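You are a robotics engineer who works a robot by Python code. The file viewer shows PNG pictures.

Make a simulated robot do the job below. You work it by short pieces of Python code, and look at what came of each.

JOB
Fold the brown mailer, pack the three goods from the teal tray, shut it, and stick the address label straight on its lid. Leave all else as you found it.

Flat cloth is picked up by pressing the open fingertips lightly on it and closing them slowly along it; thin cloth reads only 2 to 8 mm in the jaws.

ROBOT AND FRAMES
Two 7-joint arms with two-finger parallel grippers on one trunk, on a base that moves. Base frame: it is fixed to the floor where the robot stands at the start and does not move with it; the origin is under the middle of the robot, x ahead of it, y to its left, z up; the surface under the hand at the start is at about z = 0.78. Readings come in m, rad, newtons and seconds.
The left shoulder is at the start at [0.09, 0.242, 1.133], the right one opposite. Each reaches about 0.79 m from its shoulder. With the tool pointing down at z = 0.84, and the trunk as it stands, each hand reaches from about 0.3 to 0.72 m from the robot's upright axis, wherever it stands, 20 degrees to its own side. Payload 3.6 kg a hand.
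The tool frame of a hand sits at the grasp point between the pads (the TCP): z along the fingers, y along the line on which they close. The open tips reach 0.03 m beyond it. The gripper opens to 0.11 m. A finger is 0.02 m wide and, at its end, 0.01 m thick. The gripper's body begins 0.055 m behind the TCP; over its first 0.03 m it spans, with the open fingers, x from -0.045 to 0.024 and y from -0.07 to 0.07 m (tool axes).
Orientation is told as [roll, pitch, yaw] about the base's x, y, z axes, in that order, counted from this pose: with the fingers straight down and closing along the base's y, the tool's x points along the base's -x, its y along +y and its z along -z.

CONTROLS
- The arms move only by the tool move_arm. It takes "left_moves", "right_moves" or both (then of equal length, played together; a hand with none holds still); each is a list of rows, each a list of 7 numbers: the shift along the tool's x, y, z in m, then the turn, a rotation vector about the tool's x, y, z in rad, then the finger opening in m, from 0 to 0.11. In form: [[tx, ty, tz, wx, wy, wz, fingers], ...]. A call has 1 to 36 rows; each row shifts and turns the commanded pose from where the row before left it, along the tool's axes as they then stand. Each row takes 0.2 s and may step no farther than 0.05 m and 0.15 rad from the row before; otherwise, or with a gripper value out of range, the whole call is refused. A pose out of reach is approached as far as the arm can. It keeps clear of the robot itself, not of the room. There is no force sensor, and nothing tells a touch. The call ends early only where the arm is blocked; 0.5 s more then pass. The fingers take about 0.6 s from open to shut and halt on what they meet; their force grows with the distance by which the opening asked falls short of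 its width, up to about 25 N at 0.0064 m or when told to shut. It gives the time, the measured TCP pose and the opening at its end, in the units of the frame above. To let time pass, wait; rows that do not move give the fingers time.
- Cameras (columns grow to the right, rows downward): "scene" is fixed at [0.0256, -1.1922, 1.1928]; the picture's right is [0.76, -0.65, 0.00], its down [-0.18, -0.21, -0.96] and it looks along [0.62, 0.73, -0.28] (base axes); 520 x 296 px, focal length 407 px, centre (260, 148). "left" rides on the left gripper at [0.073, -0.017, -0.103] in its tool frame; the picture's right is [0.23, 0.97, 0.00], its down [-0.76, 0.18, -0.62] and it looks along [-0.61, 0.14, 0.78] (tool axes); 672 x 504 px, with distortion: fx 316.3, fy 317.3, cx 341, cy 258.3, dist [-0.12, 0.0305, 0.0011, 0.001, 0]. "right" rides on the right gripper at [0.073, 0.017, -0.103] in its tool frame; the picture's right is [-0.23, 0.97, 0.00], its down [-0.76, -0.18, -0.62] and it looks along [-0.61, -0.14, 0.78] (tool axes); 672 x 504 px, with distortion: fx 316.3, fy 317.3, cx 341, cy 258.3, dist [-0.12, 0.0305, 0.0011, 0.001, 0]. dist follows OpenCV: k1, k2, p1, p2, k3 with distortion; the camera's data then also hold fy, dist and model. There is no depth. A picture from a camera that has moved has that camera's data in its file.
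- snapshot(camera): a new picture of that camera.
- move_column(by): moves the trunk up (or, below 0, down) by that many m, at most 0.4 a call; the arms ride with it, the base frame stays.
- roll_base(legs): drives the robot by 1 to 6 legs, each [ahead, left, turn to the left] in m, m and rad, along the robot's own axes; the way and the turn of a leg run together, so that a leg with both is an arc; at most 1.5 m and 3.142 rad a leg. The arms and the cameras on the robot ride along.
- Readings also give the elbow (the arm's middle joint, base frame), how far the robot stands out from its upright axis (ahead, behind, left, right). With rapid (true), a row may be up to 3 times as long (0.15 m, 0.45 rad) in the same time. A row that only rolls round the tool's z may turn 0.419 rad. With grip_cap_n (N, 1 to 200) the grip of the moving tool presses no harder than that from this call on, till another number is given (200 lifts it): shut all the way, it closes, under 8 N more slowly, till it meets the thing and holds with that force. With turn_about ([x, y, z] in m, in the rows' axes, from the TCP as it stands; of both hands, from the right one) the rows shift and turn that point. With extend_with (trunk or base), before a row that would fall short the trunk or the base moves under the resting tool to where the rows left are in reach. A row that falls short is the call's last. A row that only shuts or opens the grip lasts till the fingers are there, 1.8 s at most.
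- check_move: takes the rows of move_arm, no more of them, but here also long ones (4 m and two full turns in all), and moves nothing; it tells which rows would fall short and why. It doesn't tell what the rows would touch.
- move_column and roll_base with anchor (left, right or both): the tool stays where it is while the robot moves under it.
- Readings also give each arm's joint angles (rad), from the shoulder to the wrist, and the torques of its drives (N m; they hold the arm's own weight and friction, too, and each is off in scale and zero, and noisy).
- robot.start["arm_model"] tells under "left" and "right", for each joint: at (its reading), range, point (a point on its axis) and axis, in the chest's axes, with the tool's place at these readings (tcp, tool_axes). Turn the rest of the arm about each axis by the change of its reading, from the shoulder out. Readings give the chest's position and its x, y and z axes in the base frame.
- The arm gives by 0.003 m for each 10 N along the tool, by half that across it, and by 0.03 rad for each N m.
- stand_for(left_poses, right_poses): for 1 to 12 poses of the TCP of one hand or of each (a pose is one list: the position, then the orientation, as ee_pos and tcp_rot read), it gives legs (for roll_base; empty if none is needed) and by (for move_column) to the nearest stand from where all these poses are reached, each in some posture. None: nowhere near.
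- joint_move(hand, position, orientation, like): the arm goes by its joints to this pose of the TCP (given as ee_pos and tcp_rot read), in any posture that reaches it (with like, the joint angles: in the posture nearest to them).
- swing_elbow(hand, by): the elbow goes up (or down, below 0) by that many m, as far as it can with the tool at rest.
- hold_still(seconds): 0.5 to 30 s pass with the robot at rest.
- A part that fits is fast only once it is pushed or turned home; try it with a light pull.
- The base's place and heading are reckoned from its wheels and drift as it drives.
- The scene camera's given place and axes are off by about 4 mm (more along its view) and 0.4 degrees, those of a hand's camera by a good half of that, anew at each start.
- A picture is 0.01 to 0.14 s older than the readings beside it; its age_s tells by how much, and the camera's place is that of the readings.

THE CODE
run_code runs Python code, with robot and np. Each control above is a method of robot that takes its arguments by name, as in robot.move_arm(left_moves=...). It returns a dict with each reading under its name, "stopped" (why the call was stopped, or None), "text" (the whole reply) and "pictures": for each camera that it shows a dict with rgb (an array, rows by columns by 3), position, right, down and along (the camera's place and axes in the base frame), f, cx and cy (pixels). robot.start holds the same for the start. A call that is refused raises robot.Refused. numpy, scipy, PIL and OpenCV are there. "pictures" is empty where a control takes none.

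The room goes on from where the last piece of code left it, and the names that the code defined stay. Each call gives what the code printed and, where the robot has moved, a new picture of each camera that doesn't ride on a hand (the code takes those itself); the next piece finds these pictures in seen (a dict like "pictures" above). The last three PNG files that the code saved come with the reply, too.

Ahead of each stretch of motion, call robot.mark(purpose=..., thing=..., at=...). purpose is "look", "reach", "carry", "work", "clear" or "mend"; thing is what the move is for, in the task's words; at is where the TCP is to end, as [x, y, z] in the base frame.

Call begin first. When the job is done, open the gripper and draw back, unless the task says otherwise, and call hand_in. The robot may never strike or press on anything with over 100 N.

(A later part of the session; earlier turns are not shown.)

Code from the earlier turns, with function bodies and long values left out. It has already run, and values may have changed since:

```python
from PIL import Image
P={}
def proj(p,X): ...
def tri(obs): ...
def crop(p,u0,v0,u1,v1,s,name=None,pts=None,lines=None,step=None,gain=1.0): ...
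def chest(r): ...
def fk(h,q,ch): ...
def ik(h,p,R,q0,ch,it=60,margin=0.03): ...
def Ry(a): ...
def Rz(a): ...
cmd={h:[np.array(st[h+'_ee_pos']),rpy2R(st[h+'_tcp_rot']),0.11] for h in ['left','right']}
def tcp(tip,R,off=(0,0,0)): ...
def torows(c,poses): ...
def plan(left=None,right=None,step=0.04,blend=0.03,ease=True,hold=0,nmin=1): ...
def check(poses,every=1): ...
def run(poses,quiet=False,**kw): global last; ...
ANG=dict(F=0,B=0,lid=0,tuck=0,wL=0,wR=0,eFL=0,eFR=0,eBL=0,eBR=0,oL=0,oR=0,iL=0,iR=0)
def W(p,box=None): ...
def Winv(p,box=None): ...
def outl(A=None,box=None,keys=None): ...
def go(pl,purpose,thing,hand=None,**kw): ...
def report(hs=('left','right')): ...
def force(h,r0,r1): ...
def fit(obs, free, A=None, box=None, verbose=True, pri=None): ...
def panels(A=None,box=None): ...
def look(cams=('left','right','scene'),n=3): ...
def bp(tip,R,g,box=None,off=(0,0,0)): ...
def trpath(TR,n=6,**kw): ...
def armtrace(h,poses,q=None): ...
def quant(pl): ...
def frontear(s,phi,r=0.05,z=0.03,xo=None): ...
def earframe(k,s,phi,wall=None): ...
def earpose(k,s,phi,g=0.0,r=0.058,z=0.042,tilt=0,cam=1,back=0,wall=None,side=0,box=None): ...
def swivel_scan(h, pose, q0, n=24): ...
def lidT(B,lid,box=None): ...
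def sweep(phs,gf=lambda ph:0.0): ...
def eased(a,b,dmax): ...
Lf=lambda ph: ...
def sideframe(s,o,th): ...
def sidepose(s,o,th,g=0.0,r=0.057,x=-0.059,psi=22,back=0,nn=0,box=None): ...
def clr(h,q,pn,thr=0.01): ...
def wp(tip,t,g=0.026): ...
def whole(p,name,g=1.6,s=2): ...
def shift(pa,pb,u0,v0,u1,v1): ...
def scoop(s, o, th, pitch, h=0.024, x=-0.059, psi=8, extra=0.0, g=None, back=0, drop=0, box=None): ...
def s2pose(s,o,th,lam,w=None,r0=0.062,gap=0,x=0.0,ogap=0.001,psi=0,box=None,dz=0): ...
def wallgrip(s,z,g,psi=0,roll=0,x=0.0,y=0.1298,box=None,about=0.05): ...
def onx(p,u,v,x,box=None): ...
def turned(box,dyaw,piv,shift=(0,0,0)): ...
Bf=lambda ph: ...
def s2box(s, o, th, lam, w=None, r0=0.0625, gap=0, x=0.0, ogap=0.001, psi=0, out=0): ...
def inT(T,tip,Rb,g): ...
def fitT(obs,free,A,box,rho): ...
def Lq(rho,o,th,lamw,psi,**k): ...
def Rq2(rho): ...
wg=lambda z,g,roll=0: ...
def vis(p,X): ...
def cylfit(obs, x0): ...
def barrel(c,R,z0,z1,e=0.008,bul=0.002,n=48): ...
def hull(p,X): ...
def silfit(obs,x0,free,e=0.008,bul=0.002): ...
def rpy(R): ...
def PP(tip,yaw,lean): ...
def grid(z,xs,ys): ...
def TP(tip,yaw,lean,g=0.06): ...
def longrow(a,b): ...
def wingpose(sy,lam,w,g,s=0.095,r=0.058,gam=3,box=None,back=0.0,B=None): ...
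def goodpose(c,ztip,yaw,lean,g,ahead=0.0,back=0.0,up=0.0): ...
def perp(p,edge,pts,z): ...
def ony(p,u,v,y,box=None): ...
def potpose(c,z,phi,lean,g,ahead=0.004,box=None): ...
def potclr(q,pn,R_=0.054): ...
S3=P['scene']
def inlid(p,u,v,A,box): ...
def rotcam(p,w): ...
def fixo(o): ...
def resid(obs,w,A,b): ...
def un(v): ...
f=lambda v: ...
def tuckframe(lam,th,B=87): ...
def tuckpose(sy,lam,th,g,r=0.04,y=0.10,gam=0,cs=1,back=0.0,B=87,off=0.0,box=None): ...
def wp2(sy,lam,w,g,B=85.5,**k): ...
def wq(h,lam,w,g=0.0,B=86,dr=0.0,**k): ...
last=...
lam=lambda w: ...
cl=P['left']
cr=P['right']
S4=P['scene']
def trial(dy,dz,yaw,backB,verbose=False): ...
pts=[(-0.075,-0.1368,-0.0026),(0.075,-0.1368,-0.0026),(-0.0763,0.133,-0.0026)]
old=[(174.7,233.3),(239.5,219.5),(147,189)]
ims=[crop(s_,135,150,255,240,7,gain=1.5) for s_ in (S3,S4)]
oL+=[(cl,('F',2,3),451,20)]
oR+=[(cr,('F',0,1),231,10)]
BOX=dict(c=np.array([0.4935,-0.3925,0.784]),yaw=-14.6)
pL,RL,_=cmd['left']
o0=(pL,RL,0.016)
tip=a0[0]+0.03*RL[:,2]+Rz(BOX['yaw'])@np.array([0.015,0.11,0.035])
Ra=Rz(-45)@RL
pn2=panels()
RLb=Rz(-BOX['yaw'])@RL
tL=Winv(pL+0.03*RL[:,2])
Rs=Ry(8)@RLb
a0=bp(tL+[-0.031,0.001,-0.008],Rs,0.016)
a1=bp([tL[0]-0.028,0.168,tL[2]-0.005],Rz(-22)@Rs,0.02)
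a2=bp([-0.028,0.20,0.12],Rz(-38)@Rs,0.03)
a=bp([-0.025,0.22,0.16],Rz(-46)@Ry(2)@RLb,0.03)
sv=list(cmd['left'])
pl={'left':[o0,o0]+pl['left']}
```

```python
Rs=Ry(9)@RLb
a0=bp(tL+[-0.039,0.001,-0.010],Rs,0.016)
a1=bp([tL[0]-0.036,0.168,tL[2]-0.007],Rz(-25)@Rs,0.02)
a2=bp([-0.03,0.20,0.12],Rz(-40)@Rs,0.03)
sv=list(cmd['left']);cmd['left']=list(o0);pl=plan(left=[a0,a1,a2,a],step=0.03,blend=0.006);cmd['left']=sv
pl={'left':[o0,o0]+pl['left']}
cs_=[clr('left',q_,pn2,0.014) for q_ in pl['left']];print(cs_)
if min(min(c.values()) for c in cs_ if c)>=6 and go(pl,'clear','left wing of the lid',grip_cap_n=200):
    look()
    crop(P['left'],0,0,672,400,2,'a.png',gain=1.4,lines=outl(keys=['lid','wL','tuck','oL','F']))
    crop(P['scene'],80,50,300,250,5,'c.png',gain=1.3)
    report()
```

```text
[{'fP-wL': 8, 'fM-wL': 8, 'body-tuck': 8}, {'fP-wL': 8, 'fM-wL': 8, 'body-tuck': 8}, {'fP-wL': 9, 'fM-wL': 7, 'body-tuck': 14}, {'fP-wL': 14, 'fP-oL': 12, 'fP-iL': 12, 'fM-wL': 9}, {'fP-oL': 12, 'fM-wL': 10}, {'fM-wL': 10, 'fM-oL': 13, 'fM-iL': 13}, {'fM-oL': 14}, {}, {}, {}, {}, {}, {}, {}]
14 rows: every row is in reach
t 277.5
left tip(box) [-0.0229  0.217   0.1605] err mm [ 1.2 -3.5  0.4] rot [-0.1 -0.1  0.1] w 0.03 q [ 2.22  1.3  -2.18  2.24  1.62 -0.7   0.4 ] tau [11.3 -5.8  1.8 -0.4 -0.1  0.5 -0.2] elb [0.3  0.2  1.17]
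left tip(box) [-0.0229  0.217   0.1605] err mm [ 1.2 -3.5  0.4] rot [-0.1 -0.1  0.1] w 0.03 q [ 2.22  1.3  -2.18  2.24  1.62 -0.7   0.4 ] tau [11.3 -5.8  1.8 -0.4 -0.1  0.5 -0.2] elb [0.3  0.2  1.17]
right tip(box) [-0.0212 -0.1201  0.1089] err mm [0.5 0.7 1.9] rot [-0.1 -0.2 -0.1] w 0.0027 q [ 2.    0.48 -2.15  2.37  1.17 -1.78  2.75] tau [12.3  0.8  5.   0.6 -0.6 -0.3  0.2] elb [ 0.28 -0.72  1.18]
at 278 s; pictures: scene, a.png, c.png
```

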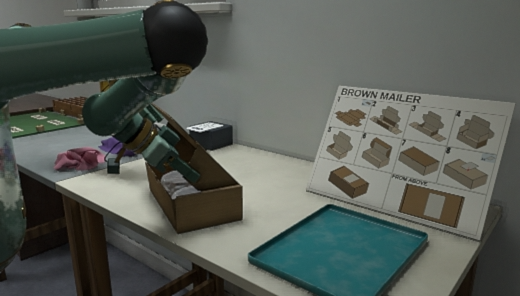

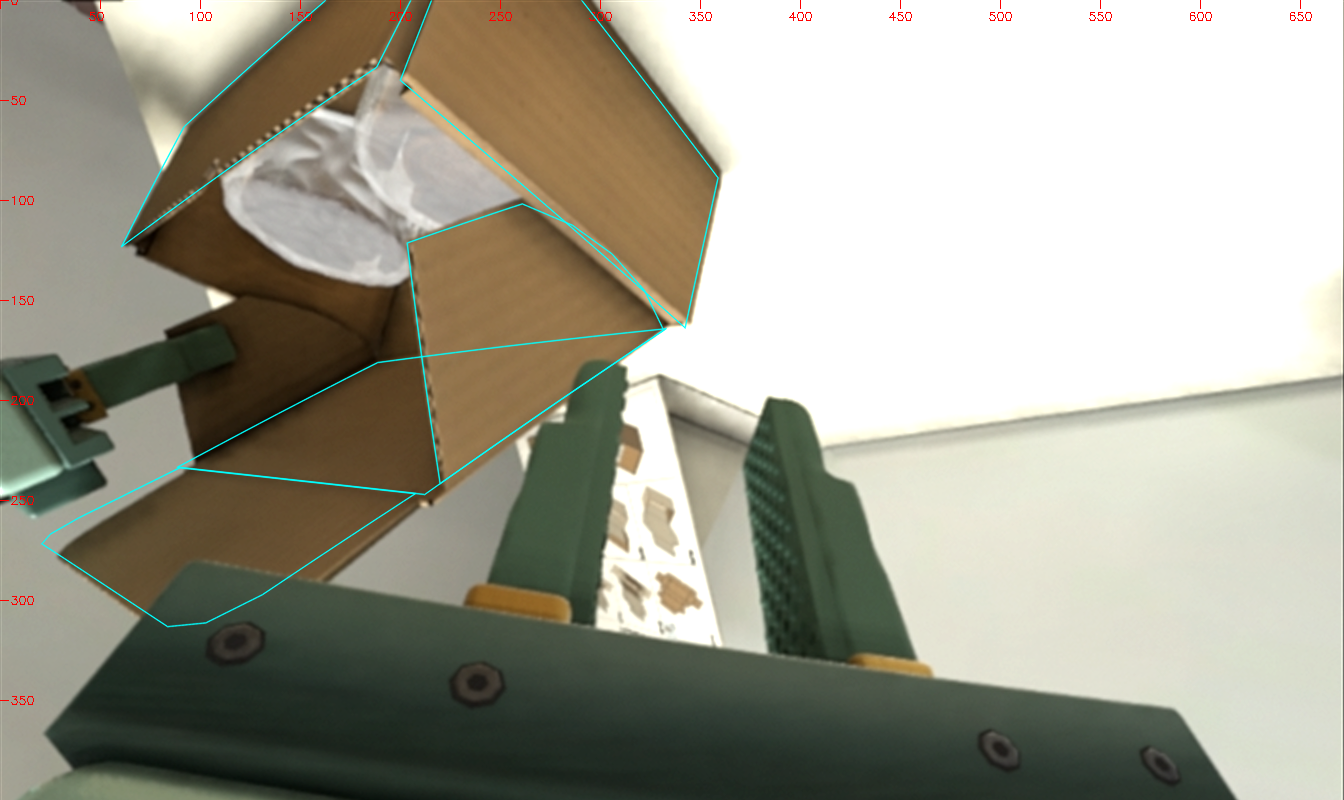

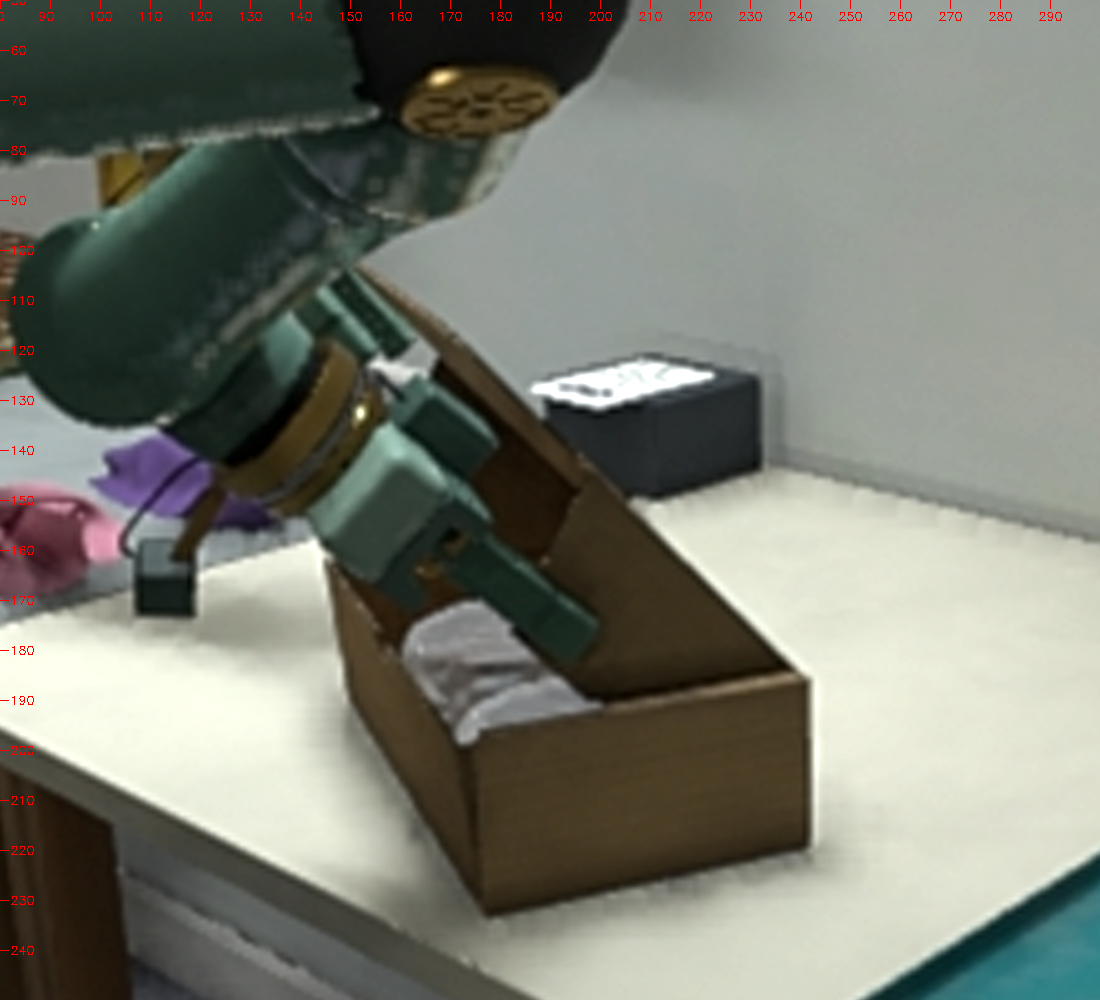

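```python
cl=P['left']
ANG.update(lid=41.7,tuck=0,wL=88)
ch=chest(last);q=np.array(last['left_joint angles']);pn2=panels()
b=tuckpose(1,131.7,0,0.03,cs=-1,back=0.06,r=0.045,y=0.105,B=90);qb,e=ik('left',b[0],b[1],np.array([2.11,1.04,-2.4,1.77,0.09,1.29,-0.3]),ch);print(qb.round(2),e)
m=1
for t in np.linspace(0,1,11):
    p,R=fk('left',q+(qb-q)*t,ch)[:2];c=clr('left',(p,R,0.03),pn2,0.08);m=min([m]+[v/1000 for v in c.values()]);print(round(t,2),Winv(p+0.03*R[:,2]).round(3),min(c.items(),key=lambda x:x[1]) if c else '')
if m>0.025:
    robot.mark(purpose='reach',thing='tuck flap of the lid',at=[float(x) for x in b[0]])
    last=robot.joint_move(hand='left',position=[float(x) for x in b[0]],orientation=[float(x) for x in rpy(b[1])],like=[float(x) for x in qb])
    print(last['stopped'],last['time_s']);cmd['left']=[b[0],b[1],0.03];report()
    look()
    crop(P['left'],0,0,672,400,2,'a.png',gain=1.2,lines=outl(keys=['lid','wL','tuck','oL','F']))
    crop(P['scene'],80,30,320,250,4.5,'c.png',gain=1.3)
```

```text
[ 2.1   1.03 -2.46  1.74  0.07  1.31 -0.22] 7.747233263054706e-06
0.0 [-0.025  0.217  0.162] ('fM-wL', 69)
0.1 [0.005 0.213 0.175] ('fM-lid', 66)
0.2 [0.029 0.208 0.189] ('fM-lid', 68)
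0.3 [0.044 0.201 0.203] ('fM-lid', 73)
0.4 [0.051 0.193 0.216] ('fM-lid', 75)
0.5 [0.049 0.183 0.227] ('fM-lid', 72)
0.6 [0.04  0.174 0.233] ('fM-lid', 65)
0.7 [0.024 0.166 0.235] ('fM-lid', 53)
0.8 [0.002 0.161 0.233] ('fM-lid', 41)
0.9 [-0.024  0.161  0.228] ('fM-tuck', 37)
1.0 [-0.051  0.165  0.22 ] ('fP-tuck', 48)
None 280.9
left tip(box) [-0.051   0.1655  0.2205] err mm [0.2 0.5 0.2] rot [-0.1  0.   0.1] w 0.03 q [ 2.02  1.08 -2.35  1.75  0.01  1.28 -0.16] tau [15.7 -4.   1.6 -0.5  0.6  0.6 -0.1] elb [0.35 0.16 1.16]
right tip(box) [-0.021  -0.1201  0.1089] err mm [0.7 0.7 1.9] rot [-0.1 -0.2 -0.1] w 0.0027 q [ 1.99  0.48 -2.15  2.37  1.16 -1.77  2.75] tau [12.   0.4  4.8  0.6 -0.5 -0.3  0.1] elb [ 0.28 -0.72  1.18]
at 281 s; pictures: scene, a.png, c.png
```

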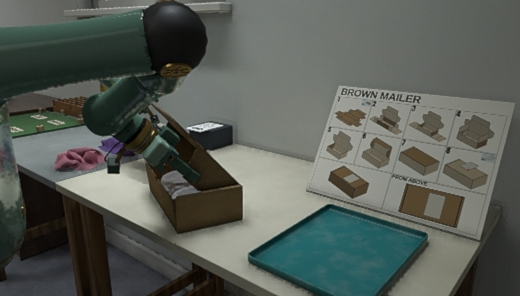

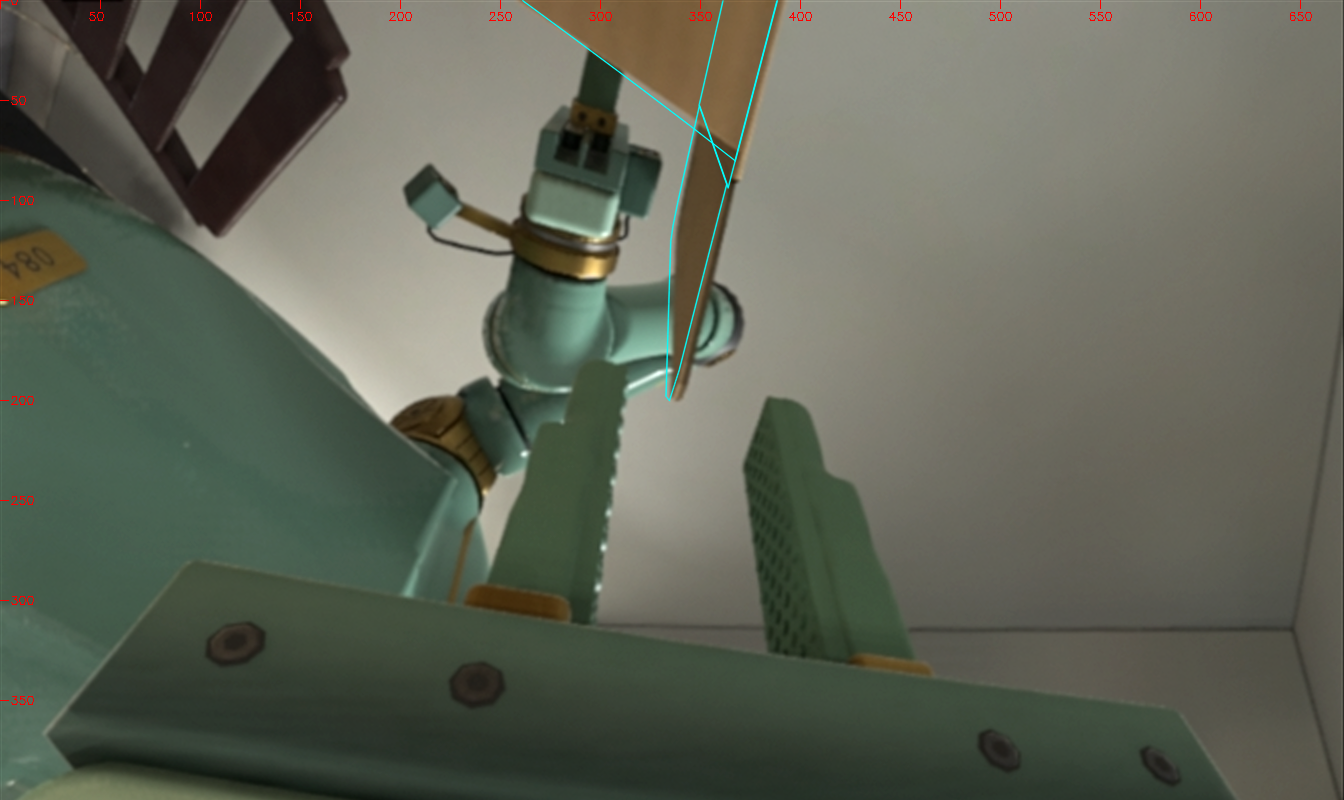

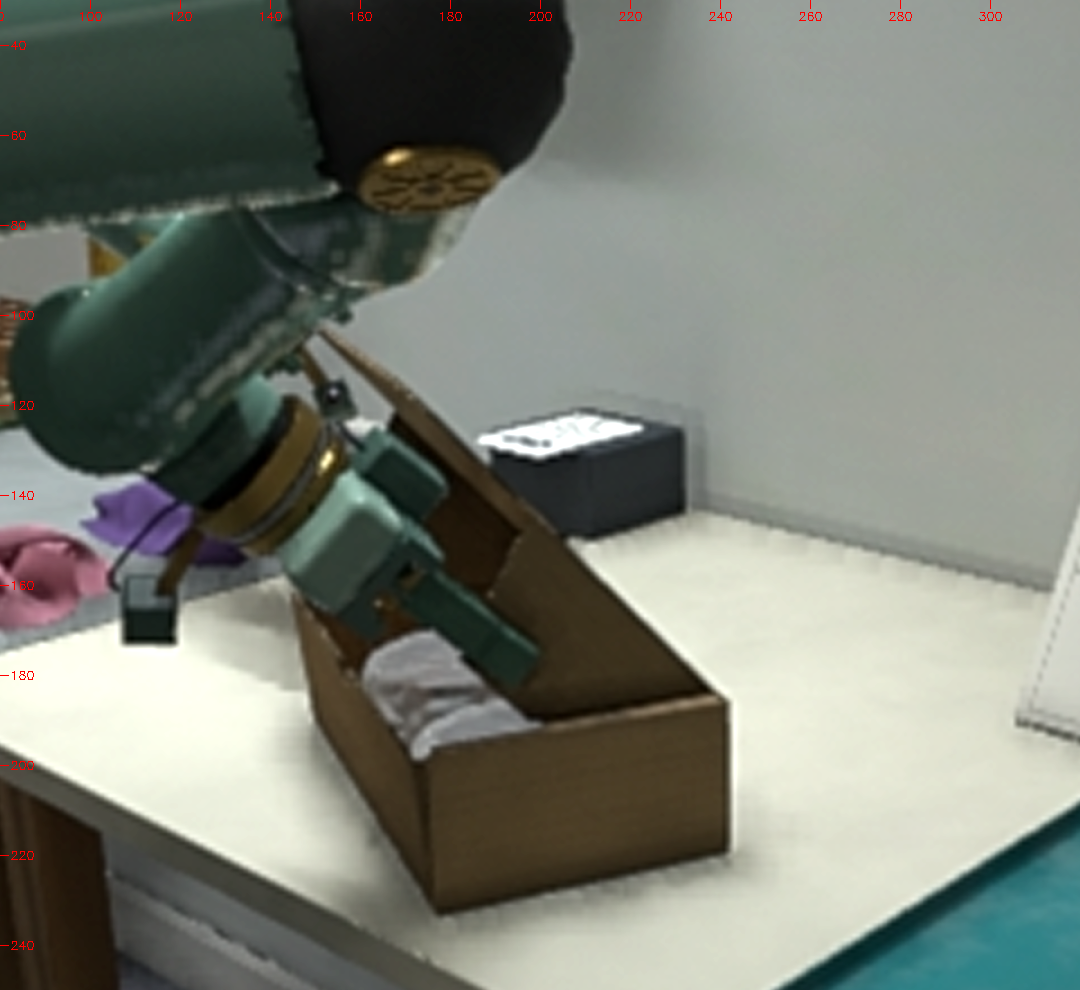

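```python
cm=P['left']
a_=crop(cl,185,225,245,275,10,gain=1.6);b_=crop(cm,335,55,395,105,10,gain=1.6)
Image.fromarray(np.hstack([a_,b_])).save('a.png')
X,r=tri([(cl,212.5,251),(cm,368.5,89.5)]);print(Winv(X),r,Winv(panels()['lid'][2]))
o=[(cl,('F',2),189,30),(cl,('F',1),61.5,121),(cl,(0.075,0.1368,0.0795),345,161),(cl,(0.075,0.1368,-0.0026),360.5,87),(cl,(-0.075,0.1368,0.0795),202,37),(cl,('lid',2),212.5,251),(cl,('wL',5),204,120),(cl,('wL',4),261,100),(cm,('lid',2),368.5,89.5),(cm,('wL',5,6),265,2),(cm,('lid',2,3),390,2),(cm,('tuck',6,7),351,165)]
A1,B1=fit(o,['x','y','z','yaw','F','B','lid','tuck','wL'])
```

```text
[-0.0184156   0.11875901  0.18787424] [array([0.1, 0.7]), array([-0.7, -0.7])] [-0.02112579  0.1247      0.18788922]
c [ 0.495  -0.3954  0.7808] yaw -14.47 {'F': np.float64(84.8), 'B': np.float64(92.4), 'lid': np.float64(37.6), 'tuck': np.float64(-2.5), 'wL': np.float64(89.4)} res [[-1.0, 0.6], [0.5, 0.1], [-1.5, -0.5], [-0.5, -1.8], [1.8, 0.1], [2.2, -0.0], [1.1, 5.1], [0.7, 0.9], [-2.4, 0.5], [0.0, 0.0], [3.2, 0.0], [0.0, 0.0]]
at 281 s; pictures: a.png
```

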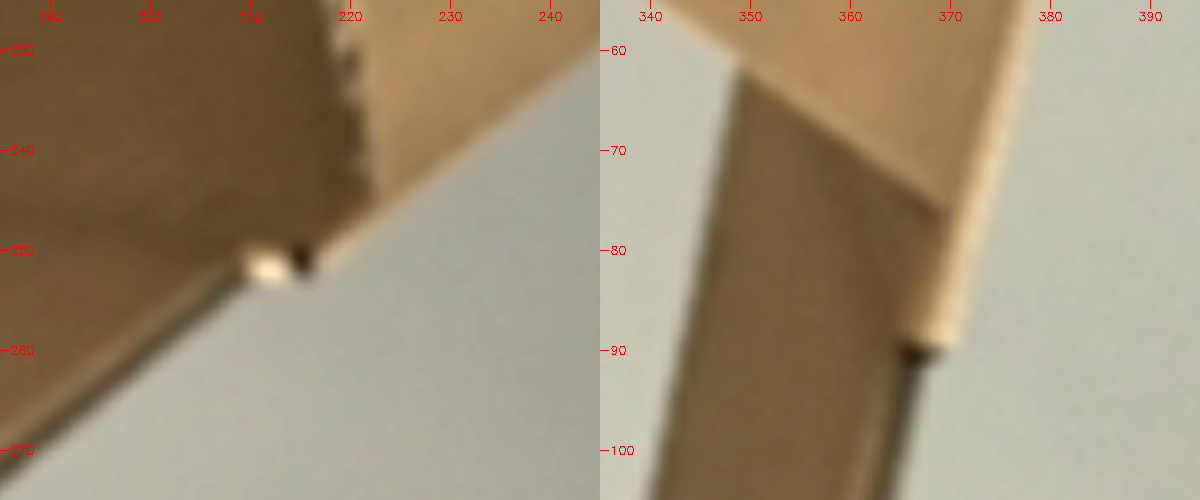

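```python
BOX=dict(c=np.array([0.4935,-0.3945,0.784]),yaw=-14.6);ANG.update(B=89.5,lid=41.5,F=85.5,tuck=0)
def tq(lam,th,g=0.0,B=89.5,r=0.045,y=0.105,**k): return tuckpose(1,lam,th,g,cs=-1,r=r,y=y,B=B,**k)
pl=plan(left=[tq(131,0,0.022,back=0.025),tq(131,0,0.016)],step=0.025)
if go(pl,'reach','tuck flap of the lid'):
    look(('left',));c_=P['left']
    crop(c_,200,0,480,300,4,'a.png',gain=1.3,lines=outl(keys=['lid','wL','tuck']))
```

```text
3 rows: every row is in reach
t 281.8
left tip(box) [-0.049   0.1042  0.2218] err mm [-0.6 -0.7  0.2] rot [ 0.3 -0.  -0.1] w 0.0158 q [ 1.9   1.01 -2.14  1.84  0.08  1.04 -0.04] tau [16.5 -0.9  1.8  0.4  0.6  0.5 -0.1] elb [0.37 0.13 1.14]
at 282 s; pictures: scene, a.png
```

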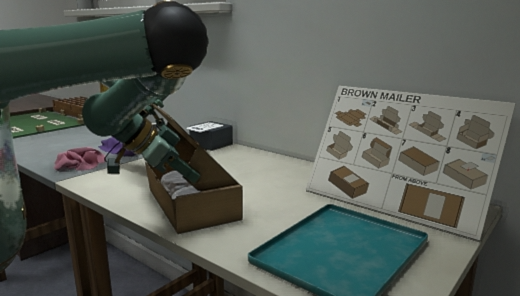

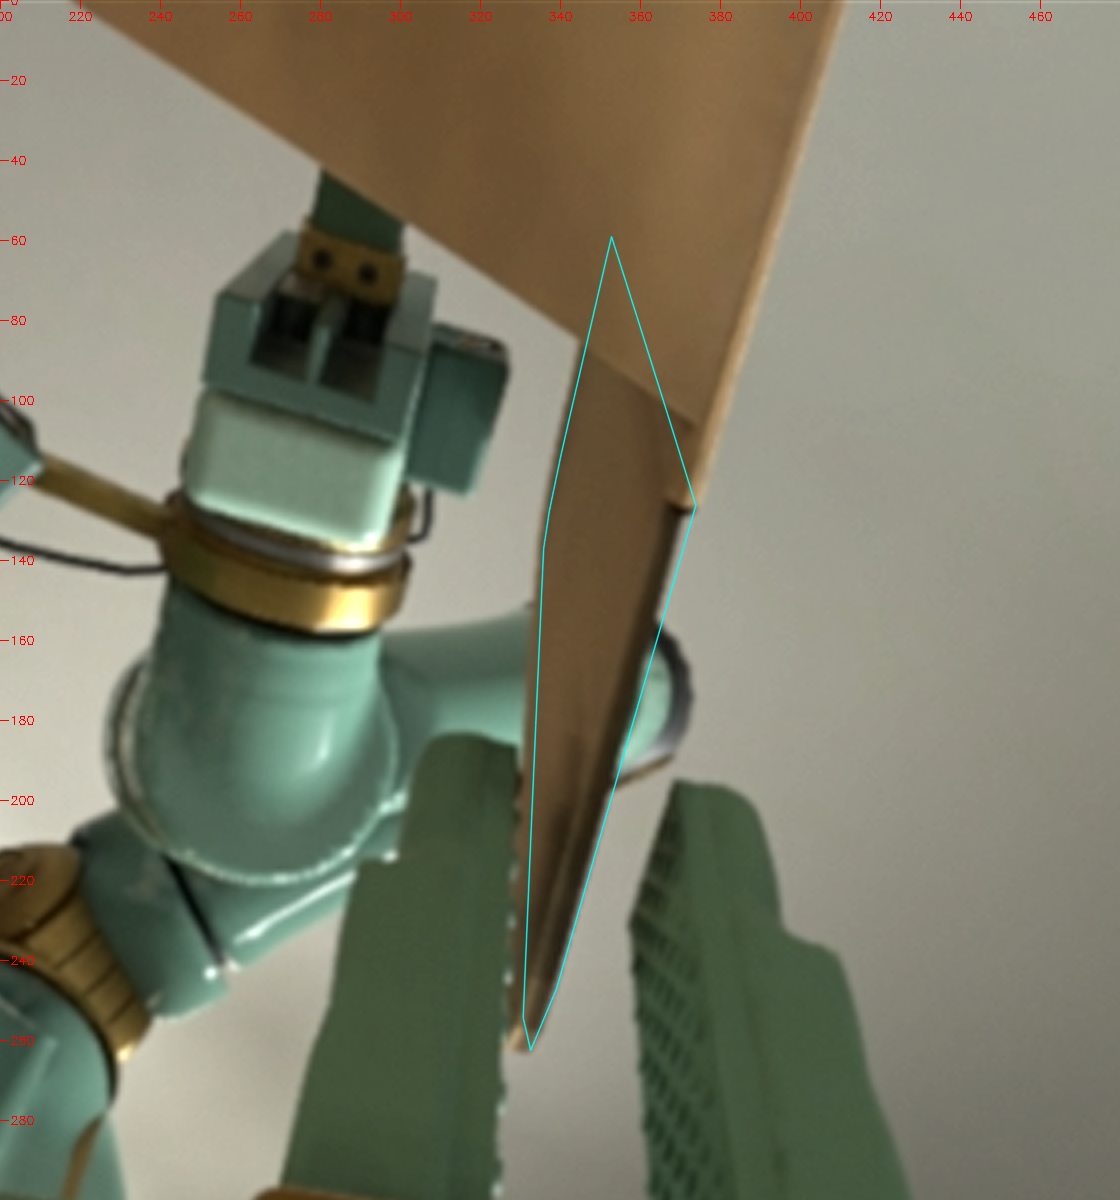

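```python
pL_,RL_,_=cmd['left']
pR,RR,_=cmd['right'];RRb=Rz(-BOX['yaw'])@RR;tR=Winv(pR+0.03*RR[:,2]);print(tR)
Rs=Ry(9)@RRb
o0=(pR,RR,0.016)
a0=bp(tR+[-0.039,-0.001,-0.010],Rs,0.016)
a1=bp([tR[0]-0.036,-0.168,tR[2]-0.007],Rz(25)@Rs,0.016)
a2=bp([-0.035,-0.20,0.12],Rz(32)@Ry(14)@RRb,0.01)
sv=list(cmd['right']);cmd['right']=list(o0);plR=plan(right=[a0,a1,a2],step=0.03,blend=0.006);cmd['right']=sv
plR={'right':[o0,o0]+plR['right']}
pn2=panels(dict(wR=88))
cs_=[clr('right',q_,pn2,0.014) for q_ in plR['right']];print(cs_)
armtrace('right',plR['right'][1:]);check(plR)
robot.mark(purpose='reach',thing='tuck flap of the lid',at=[float(x) for x in pL_])
run({'left':[(pL_,RL_,0.0)]*3},grip_cap_n=10)
```

```text
[-0.0221278  -0.11890143  0.10698637]
[{'fM-wR': 0}, {'fM-wR': 0}, {'fM-wR': 0}, {'fM-eFR': 13, 'fM-wR': 10, 'fM-oR': 11, 'fM-iR': 11}, {'fP-wR': 13, 'fP-iR': 14, 'fM-oR': 11, 'fM-iR': 14}, {'fP-wR': 12, 'fP-oR': 12, 'fP-iR': 12}, {'fP-wR': 13, 'fP-oR': 13}, {}, {}, {}, {}]
[ 2.    0.48 -2.15  2.37  1.16 -1.77  2.75] 0.0 elb [ 0.28 -0.72  1.18] wr [ 0.29 -0.47  1.04]
[ 2.    0.49 -2.14  2.39  1.21 -1.75  2.74] 0.0 elb [ 0.28 -0.72  1.18] wr [ 0.28 -0.46  1.05]
[ 2.01  0.49 -2.12  2.42  1.29 -1.72  2.72] 0.0 elb [ 0.28 -0.72  1.19] wr [ 0.28 -0.46  1.06]
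[ 2.01  0.58 -2.13  2.46  1.22 -1.64  2.58] 0.0 elb [ 0.26 -0.74  1.18] wr [ 0.27 -0.48  1.06]
[ 2.01  0.69 -2.15  2.48  1.12 -1.54  2.39] 0.0004 elb [ 0.24 -0.77  1.18] wr [ 0.27 -0.51  1.06]
[ 2.01  0.79 -2.15  2.48  1.06 -1.41  2.17] 0.0042 elb [ 0.22 -0.79  1.17] wr [ 0.27 -0.53  1.06]
[ 2.02  0.9  -2.16  2.48  1.02 -1.27  1.95] 0.0053 elb [ 0.19 -0.81  1.17] wr [ 0.27 -0.55  1.06]
[ 2.08  1.   -2.2   2.48  1.04 -1.14  1.71] 0.0 elb [ 0.16 -0.82  1.17] wr [ 0.27 -0.58  1.07]
[ 2.18  1.06 -2.23  2.41  1.21 -1.03  1.43] 0.0001 elb [ 0.14 -0.83  1.18] wr [ 0.29 -0.6   1.08]
[ 2.22  1.07 -2.25  2.37  1.31 -0.99  1.29] 0.0 elb [ 0.13 -0.83  1.19] wr [ 0.3  -0.62  1.09]
11 rows: every row is in reach
t 283.7
left tip(box) [-0.0478  0.1044  0.2219] err mm [ 0.6 -0.8  0.3] rot [0.1 0.  0. ] w 0.0024 q [ 1.89  1.01 -2.14  1.84  0.08  1.04 -0.04] tau [16.5 -2.4  2.6  0.8  0.7  0.7 -0.3] elb [0.37 0.14 1.14]
at 284 s; pictures: scene
```

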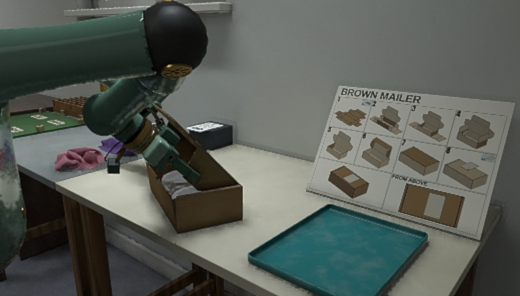

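```python
Rs=Ry(10.5)@RRb
o0=(pR,RR,0.02)
a0=bp(tR+[-0.039,-0.002,-0.009],Rs,0.02)
a1=bp([tR[0]-0.036,-0.170,tR[2]-0.006],Rz(27)@Ry(13)@RRb,0.018)
a2=bp([-0.035,-0.20,0.122],Rz(30)@Ry(17)@RRb,0.01)
sv=list(cmd['right']);cmd['right']=list(o0);plR=plan(right=[a0,a1,a2],step=0.03,blend=0.006);cmd['right']=sv
plR={'right':[o0,o0]+plR['right']}
cs_=[clr('right',q_,pn2,0.014) for q_ in plR['right']];print(cs_)
if min(min(c.values()) for c in cs_[3:] if c)>=6 and go(plR,'clear','right wing of the lid',grip_cap_n=200):
    look();report()
    crop(P['right'],100,0,672,400,2,'a.png',gain=1.4,lines=outl(keys=['lid','wR','tuck','oR','F']))
    crop(P['scene'],80,50,300,250,5,'c.png',gain=1.3)
```

```text
[{'fM-wR': 1}, {'fM-wR': 1}, {'fM-wR': 2}, {'fM-wR': 8, 'fM-oR': 12, 'fM-iR': 12}, {'fP-wR': 14, 'fM-oR': 12}, {'fP-wR': 11, 'fP-iR': 13}, {'fP-wR': 12}, {}, {}, {}, {}]
11 rows: every row is in reach
t 287.5
right tip(box) [-0.0356 -0.2014  0.1214] err mm [-1.  -1.3 -0.6] rot [ 0.2 -0.2 -0.1] w 0.0104 q [ 2.12  1.07 -2.12  2.36  1.4  -1.11  1.31] tau [10.2 -0.9  5.6  0.4 -0.3  0.1  0.1] elb [ 0.14 -0.83  1.18]
left tip(box) [-0.0476  0.1042  0.2224] err mm [ 0.7 -1.   0.7] rot [ 0.  -0.1  0.2] w 0.0024 q [ 1.88  1.01 -2.14  1.83  0.08  1.04 -0.05] tau [15.2 -2.4  1.6  0.6  0.4  0.5 -0.2] elb [0.37 0.14 1.14]
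right tip(box) [-0.0356 -0.2014  0.1214] err mm [-1.  -1.3 -0.6] rot [ 0.2 -0.2 -0.1] w 0.0104 q [ 2.12  1.07 -2.12  2.36  1.4  -1.11  1.31] tau [10.2 -0.9  5.6  0.4 -0.3  0.1  0.1] elb [ 0.14 -0.83  1.18]
at 288 s; pictures: scene, a.png, c.png
```

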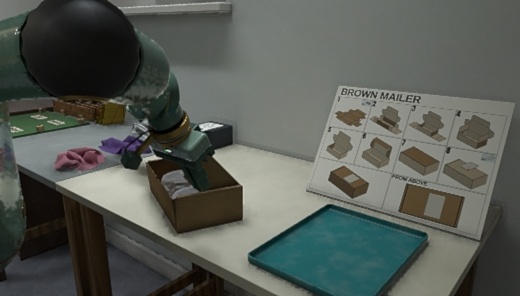

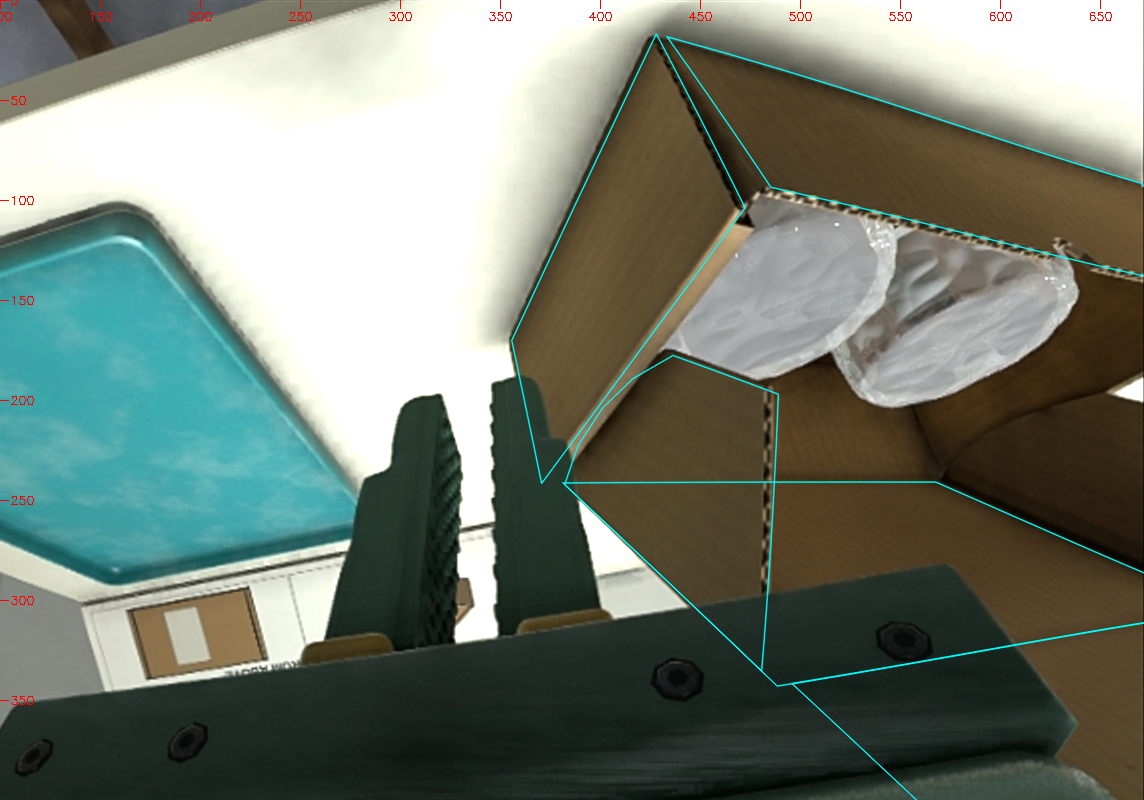

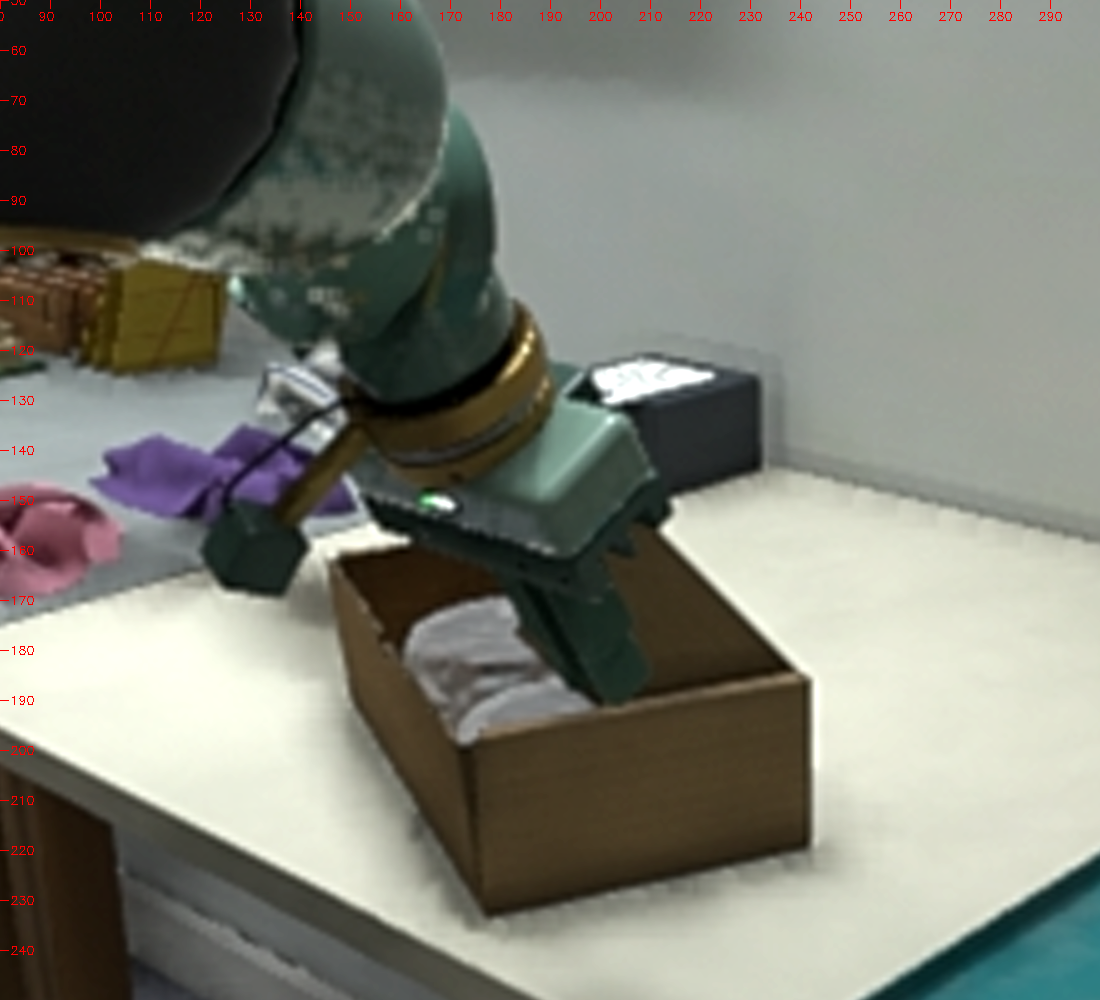

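```python
ths=eased(0,100,7.0)
LB=lambda th:(131+13*(th/100)**1.3,89.5-1.2*th/100)
pl={'left':[tq(LB(t)[0],t,B=LB(t)[1]) for t in ths]}
R_=np.array(torows(cmd['left'],pl['left']));print(np.linalg.norm(R_[:,:3],axis=1).max(),np.linalg.norm(R_[:,3:6],axis=1).max())
for t,q_ in list(zip(ths,pl['left']))[::2]+[(ths[-1],pl['left'][-1])]:
    l_,B_=LB(t);pn_=panels(dict(B=B_,lid=l_-B_,tuck=t,wL=88,wR=88))
    print(round(t),{k:v for k,v in clr('left',(q_[0],q_[1],0.0026),pn_,0.012).items() if 'tuck' not in k},clr('right',cmd['right'],pn_,0.025))
armtrace('left',pl['left'][::3]+pl['left'][-1:]+[tq(154.5,100,B=88.3)])
check(pl)
```

```text
0.007813436575182377 0.13806790303765643
3 {} {}
17 {} {}
31 {} {}
44 {} {}
58 {} {}
71 {} {}
85 {'fM-wL': 9} {}
97 {'fM-wL': 4} {}
100 {'fM-wL': 2} {}
[ 1.87  1.02 -2.13  1.83  0.07  1.04 -0.11] 0.0001 elb [0.37 0.14 1.14] wr [ 0.53 -0.07  1.  ]
[ 1.75  1.05 -2.03  1.86  0.    1.01 -0.48] 0.0001 elb [0.36 0.15 1.12] wr [ 0.51 -0.06  0.99]
[ 1.61  1.07 -1.93  1.85 -0.06  1.   -0.88] 0.0001 elb [0.36 0.15 1.1 ] wr [ 0.51 -0.06  0.96]
[ 1.48  1.05 -1.84  1.81 -0.13  1.01 -1.29] 0.0001 elb [0.36 0.15 1.08] wr [ 0.51 -0.06  0.94]
[ 1.36  1.02 -1.74  1.74 -0.2   1.04 -1.69] 0.0001 elb [0.36 0.14 1.05] wr [ 0.51 -0.06  0.92]
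[ 1.29  0.99 -1.66  1.68 -0.25  1.07 -1.98] 0.0 elb [0.36 0.13 1.04] wr [ 0.52 -0.07  0.91]
[ 1.29  0.99 -1.66  1.68 -0.25  1.07 -1.98] 0.0 elb [0.36 0.13 1.04] wr [ 0.52 -0.07  0.91]
[ 1.21  0.97 -1.62  1.63 -0.29  1.1  -2.21] 0.0 elb [0.35 0.13 1.02] wr [ 0.51 -0.06  0.88]
16 rows: every row is in reach
at 288 s; pictures: scene
```

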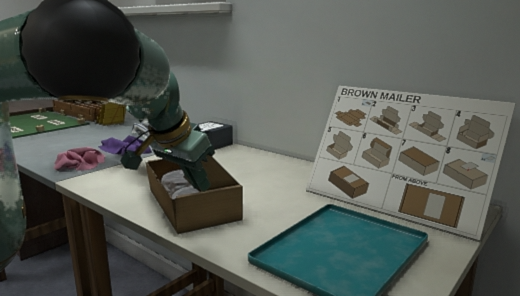

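```python
r0_=last
if go(pl,'work','fold the tuck flap down'):
    ANG.update(B=88.3,lid=144-88.3,tuck=100,wL=88,wR=88)
    print(force('left',r0_,last))
    look()
    crop(P['left'],100,0,672,400,2.3,'a.png',gain=1.3,lines=outl(keys=['lid','wL','tuck','oL','F']))
    crop(P['right'],330,0,672,330,3.3,'b.png',gain=1.6,lines=outl(keys=['lid','wR','tuck','oR','F']))
```

```text
16 rows: every row is in reach
t 291.2
left tip(box) [-0.0578  0.1062  0.1222] err mm [ 1.7  0.8 -1. ] rot [ 0.1  0.2 -0.1] w 0.0076 q [ 1.27  0.99 -1.63  1.67 -0.28  1.08 -1.96] tau [14.8  3.2  1.9  1.5  0.5  0.3 -0.4] elb [0.35 0.13 1.04]
[-1.86080172 -6.7892018  -0.37388215]
at 291 s; pictures: scene, a.png, b.png
```

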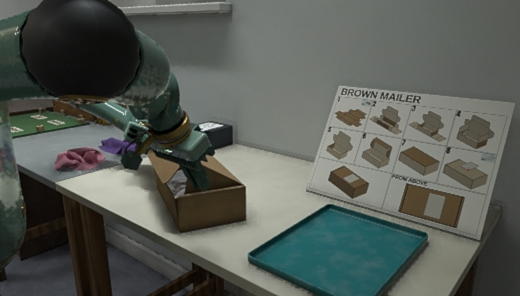

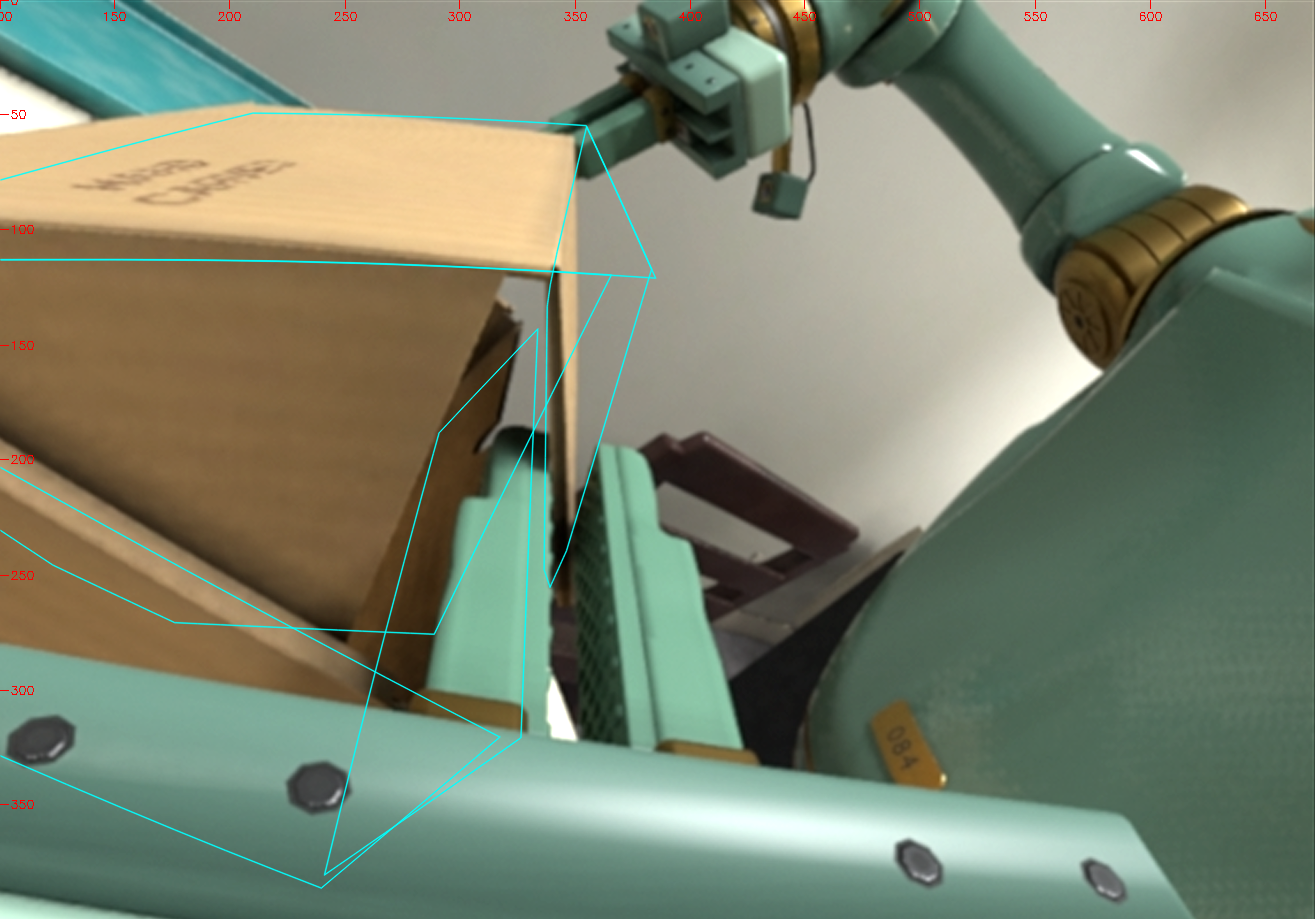

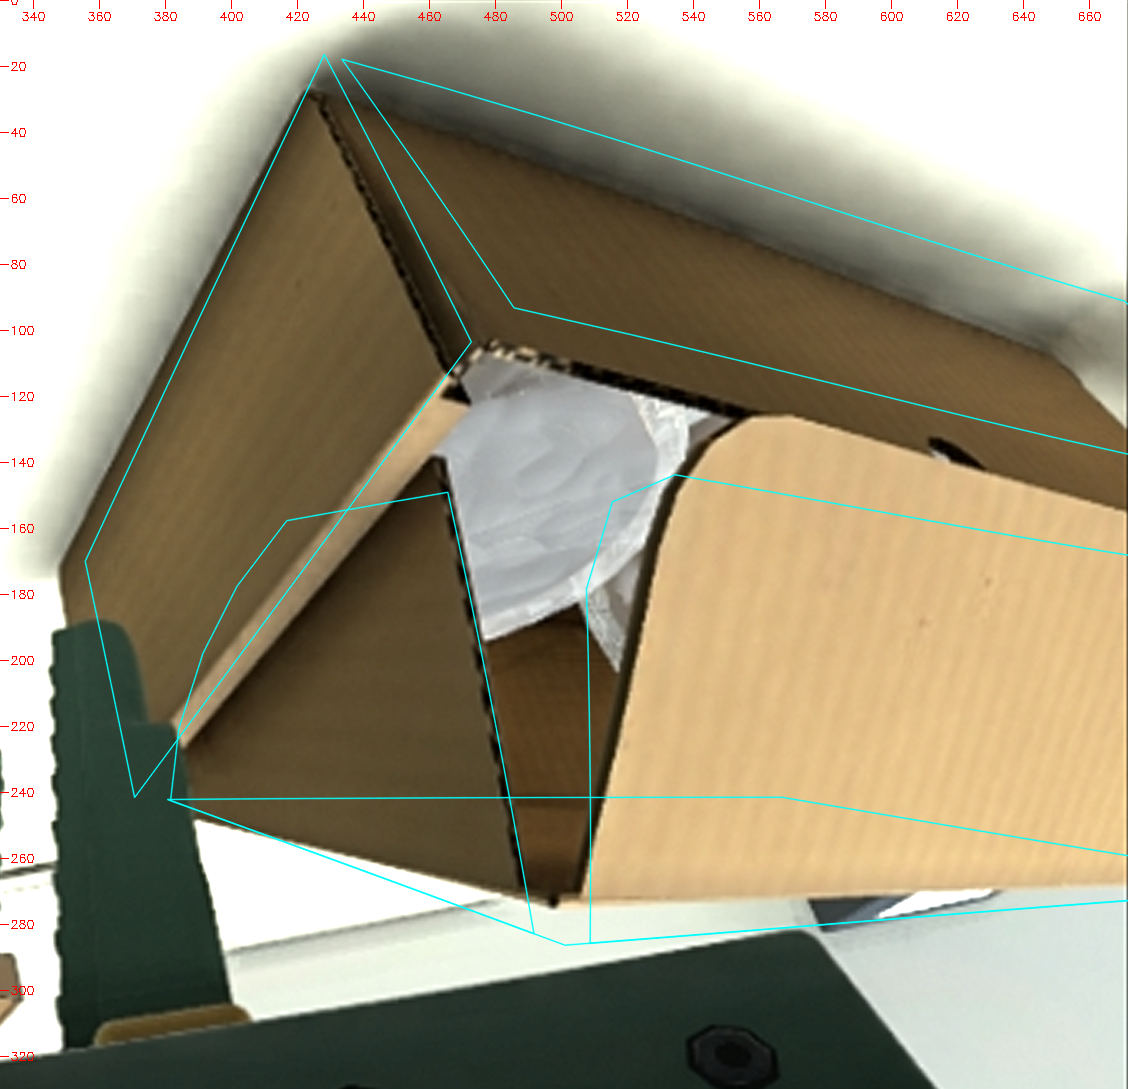

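```python
cl=P['left'];cr=P['right'];S5=P['scene']
crop(cl,200,30,420,330,4,'a.png',gain=1.3)
crop(S5,130,130,260,245,8,'c.png',gain=1.5)
oR=[(cr,('F',1),479,104.5),(cr,(-0.075,-0.1355,-0.0013),425,28),(cr,(0.075,-0.1368,-0.0013),348,171),(cr,(-0.075,-0.1355,0.0795),465,115),(cr,('F',3),650,108),(cr,('F',1,2),555,124),(cr,('lid',1),497,273),(cr,('wR',5),463,138.5),(cr,('tuck',0,1),518,205),(cr,('tuck',0,1),526,168),(cr,('tuck',3,4),600,135),(cr,('tuck',3,4),670,154),(cr,('lid',0,1),392,248)]
oL=[(cl,('lid',2),340,118.5),(cl,('lid',1),351,60),(cl,('lid',0),215,45),(cl,('lid',2,3),102,99),(cl,('wL',5),252,278),(cl,('tuck',6,7),344,200),(cl,('F',1),326,139)]
A1,B1=fit(oR,['x','y','yaw','F','B','lid','tuck'])
A2,B2=fit(oL,['x','y','yaw','lid','tuck'],A=A1,box=B1)
A3,B3=fit(oR+oL,['x','y','yaw','F','B','lid','tuck'])
```

```text
c [ 0.5053 -0.3997  0.784 ] yaw -16.79 {'F': np.float64(84.8), 'B': np.float64(92.7), 'lid': np.float64(54.6), 'tuck': np.float64(84.1)} res [[0.1, -0.2], [-1.9, -0.7], [-0.5, 2.3], [-0.2, -1.0], [-0.2, -1.0], [-0.2, 0.0], [3.2, -1.8], [-2.8, 2.4], [-1.7, 0.0], [0.2, 0.0], [-0.8, 0.0], [-0.8, 0.0], [1.2, 0.0]]
c [ 0.5087 -0.3971  0.784 ] yaw -17.65 {'lid': np.float64(54.8), 'tuck': np.float64(84.3)} res [[6.0, 0.9], [0.8, 2.5], [-6.7, 2.2], [-3.1, 0.0], [-4.3, -2.6], [-0.0, 0.0], [2.3, 1.5]]
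c [ 0.5065 -0.3997  0.784 ] yaw -17.36 {'F': np.float64(85.2), 'B': np.float64(91.6), 'lid': np.float64(56.3), 'tuck': np.float64(83.3)} res [[1.6, 0.8], [-0.2, -0.6], [-0.7, 2.1], [1.9, -1.0], [-2.3, 1.2], [-1.6, 0.0], [2.9, -3.7], [-3.6, 2.7], [-1.3, 0.0], [0.3, 0.0], [-1.2, 0.0], [-2.3, 0.0], [0.6, 0.0], [6.8, 2.6], [0.0, 2.9], [-6.3, 1.4], [-3.2, 0.0], [-2.5, -5.8], [-1.4, 0.0], [2.7, 0.6]]
at 291 s; pictures: a.png, c.png
```

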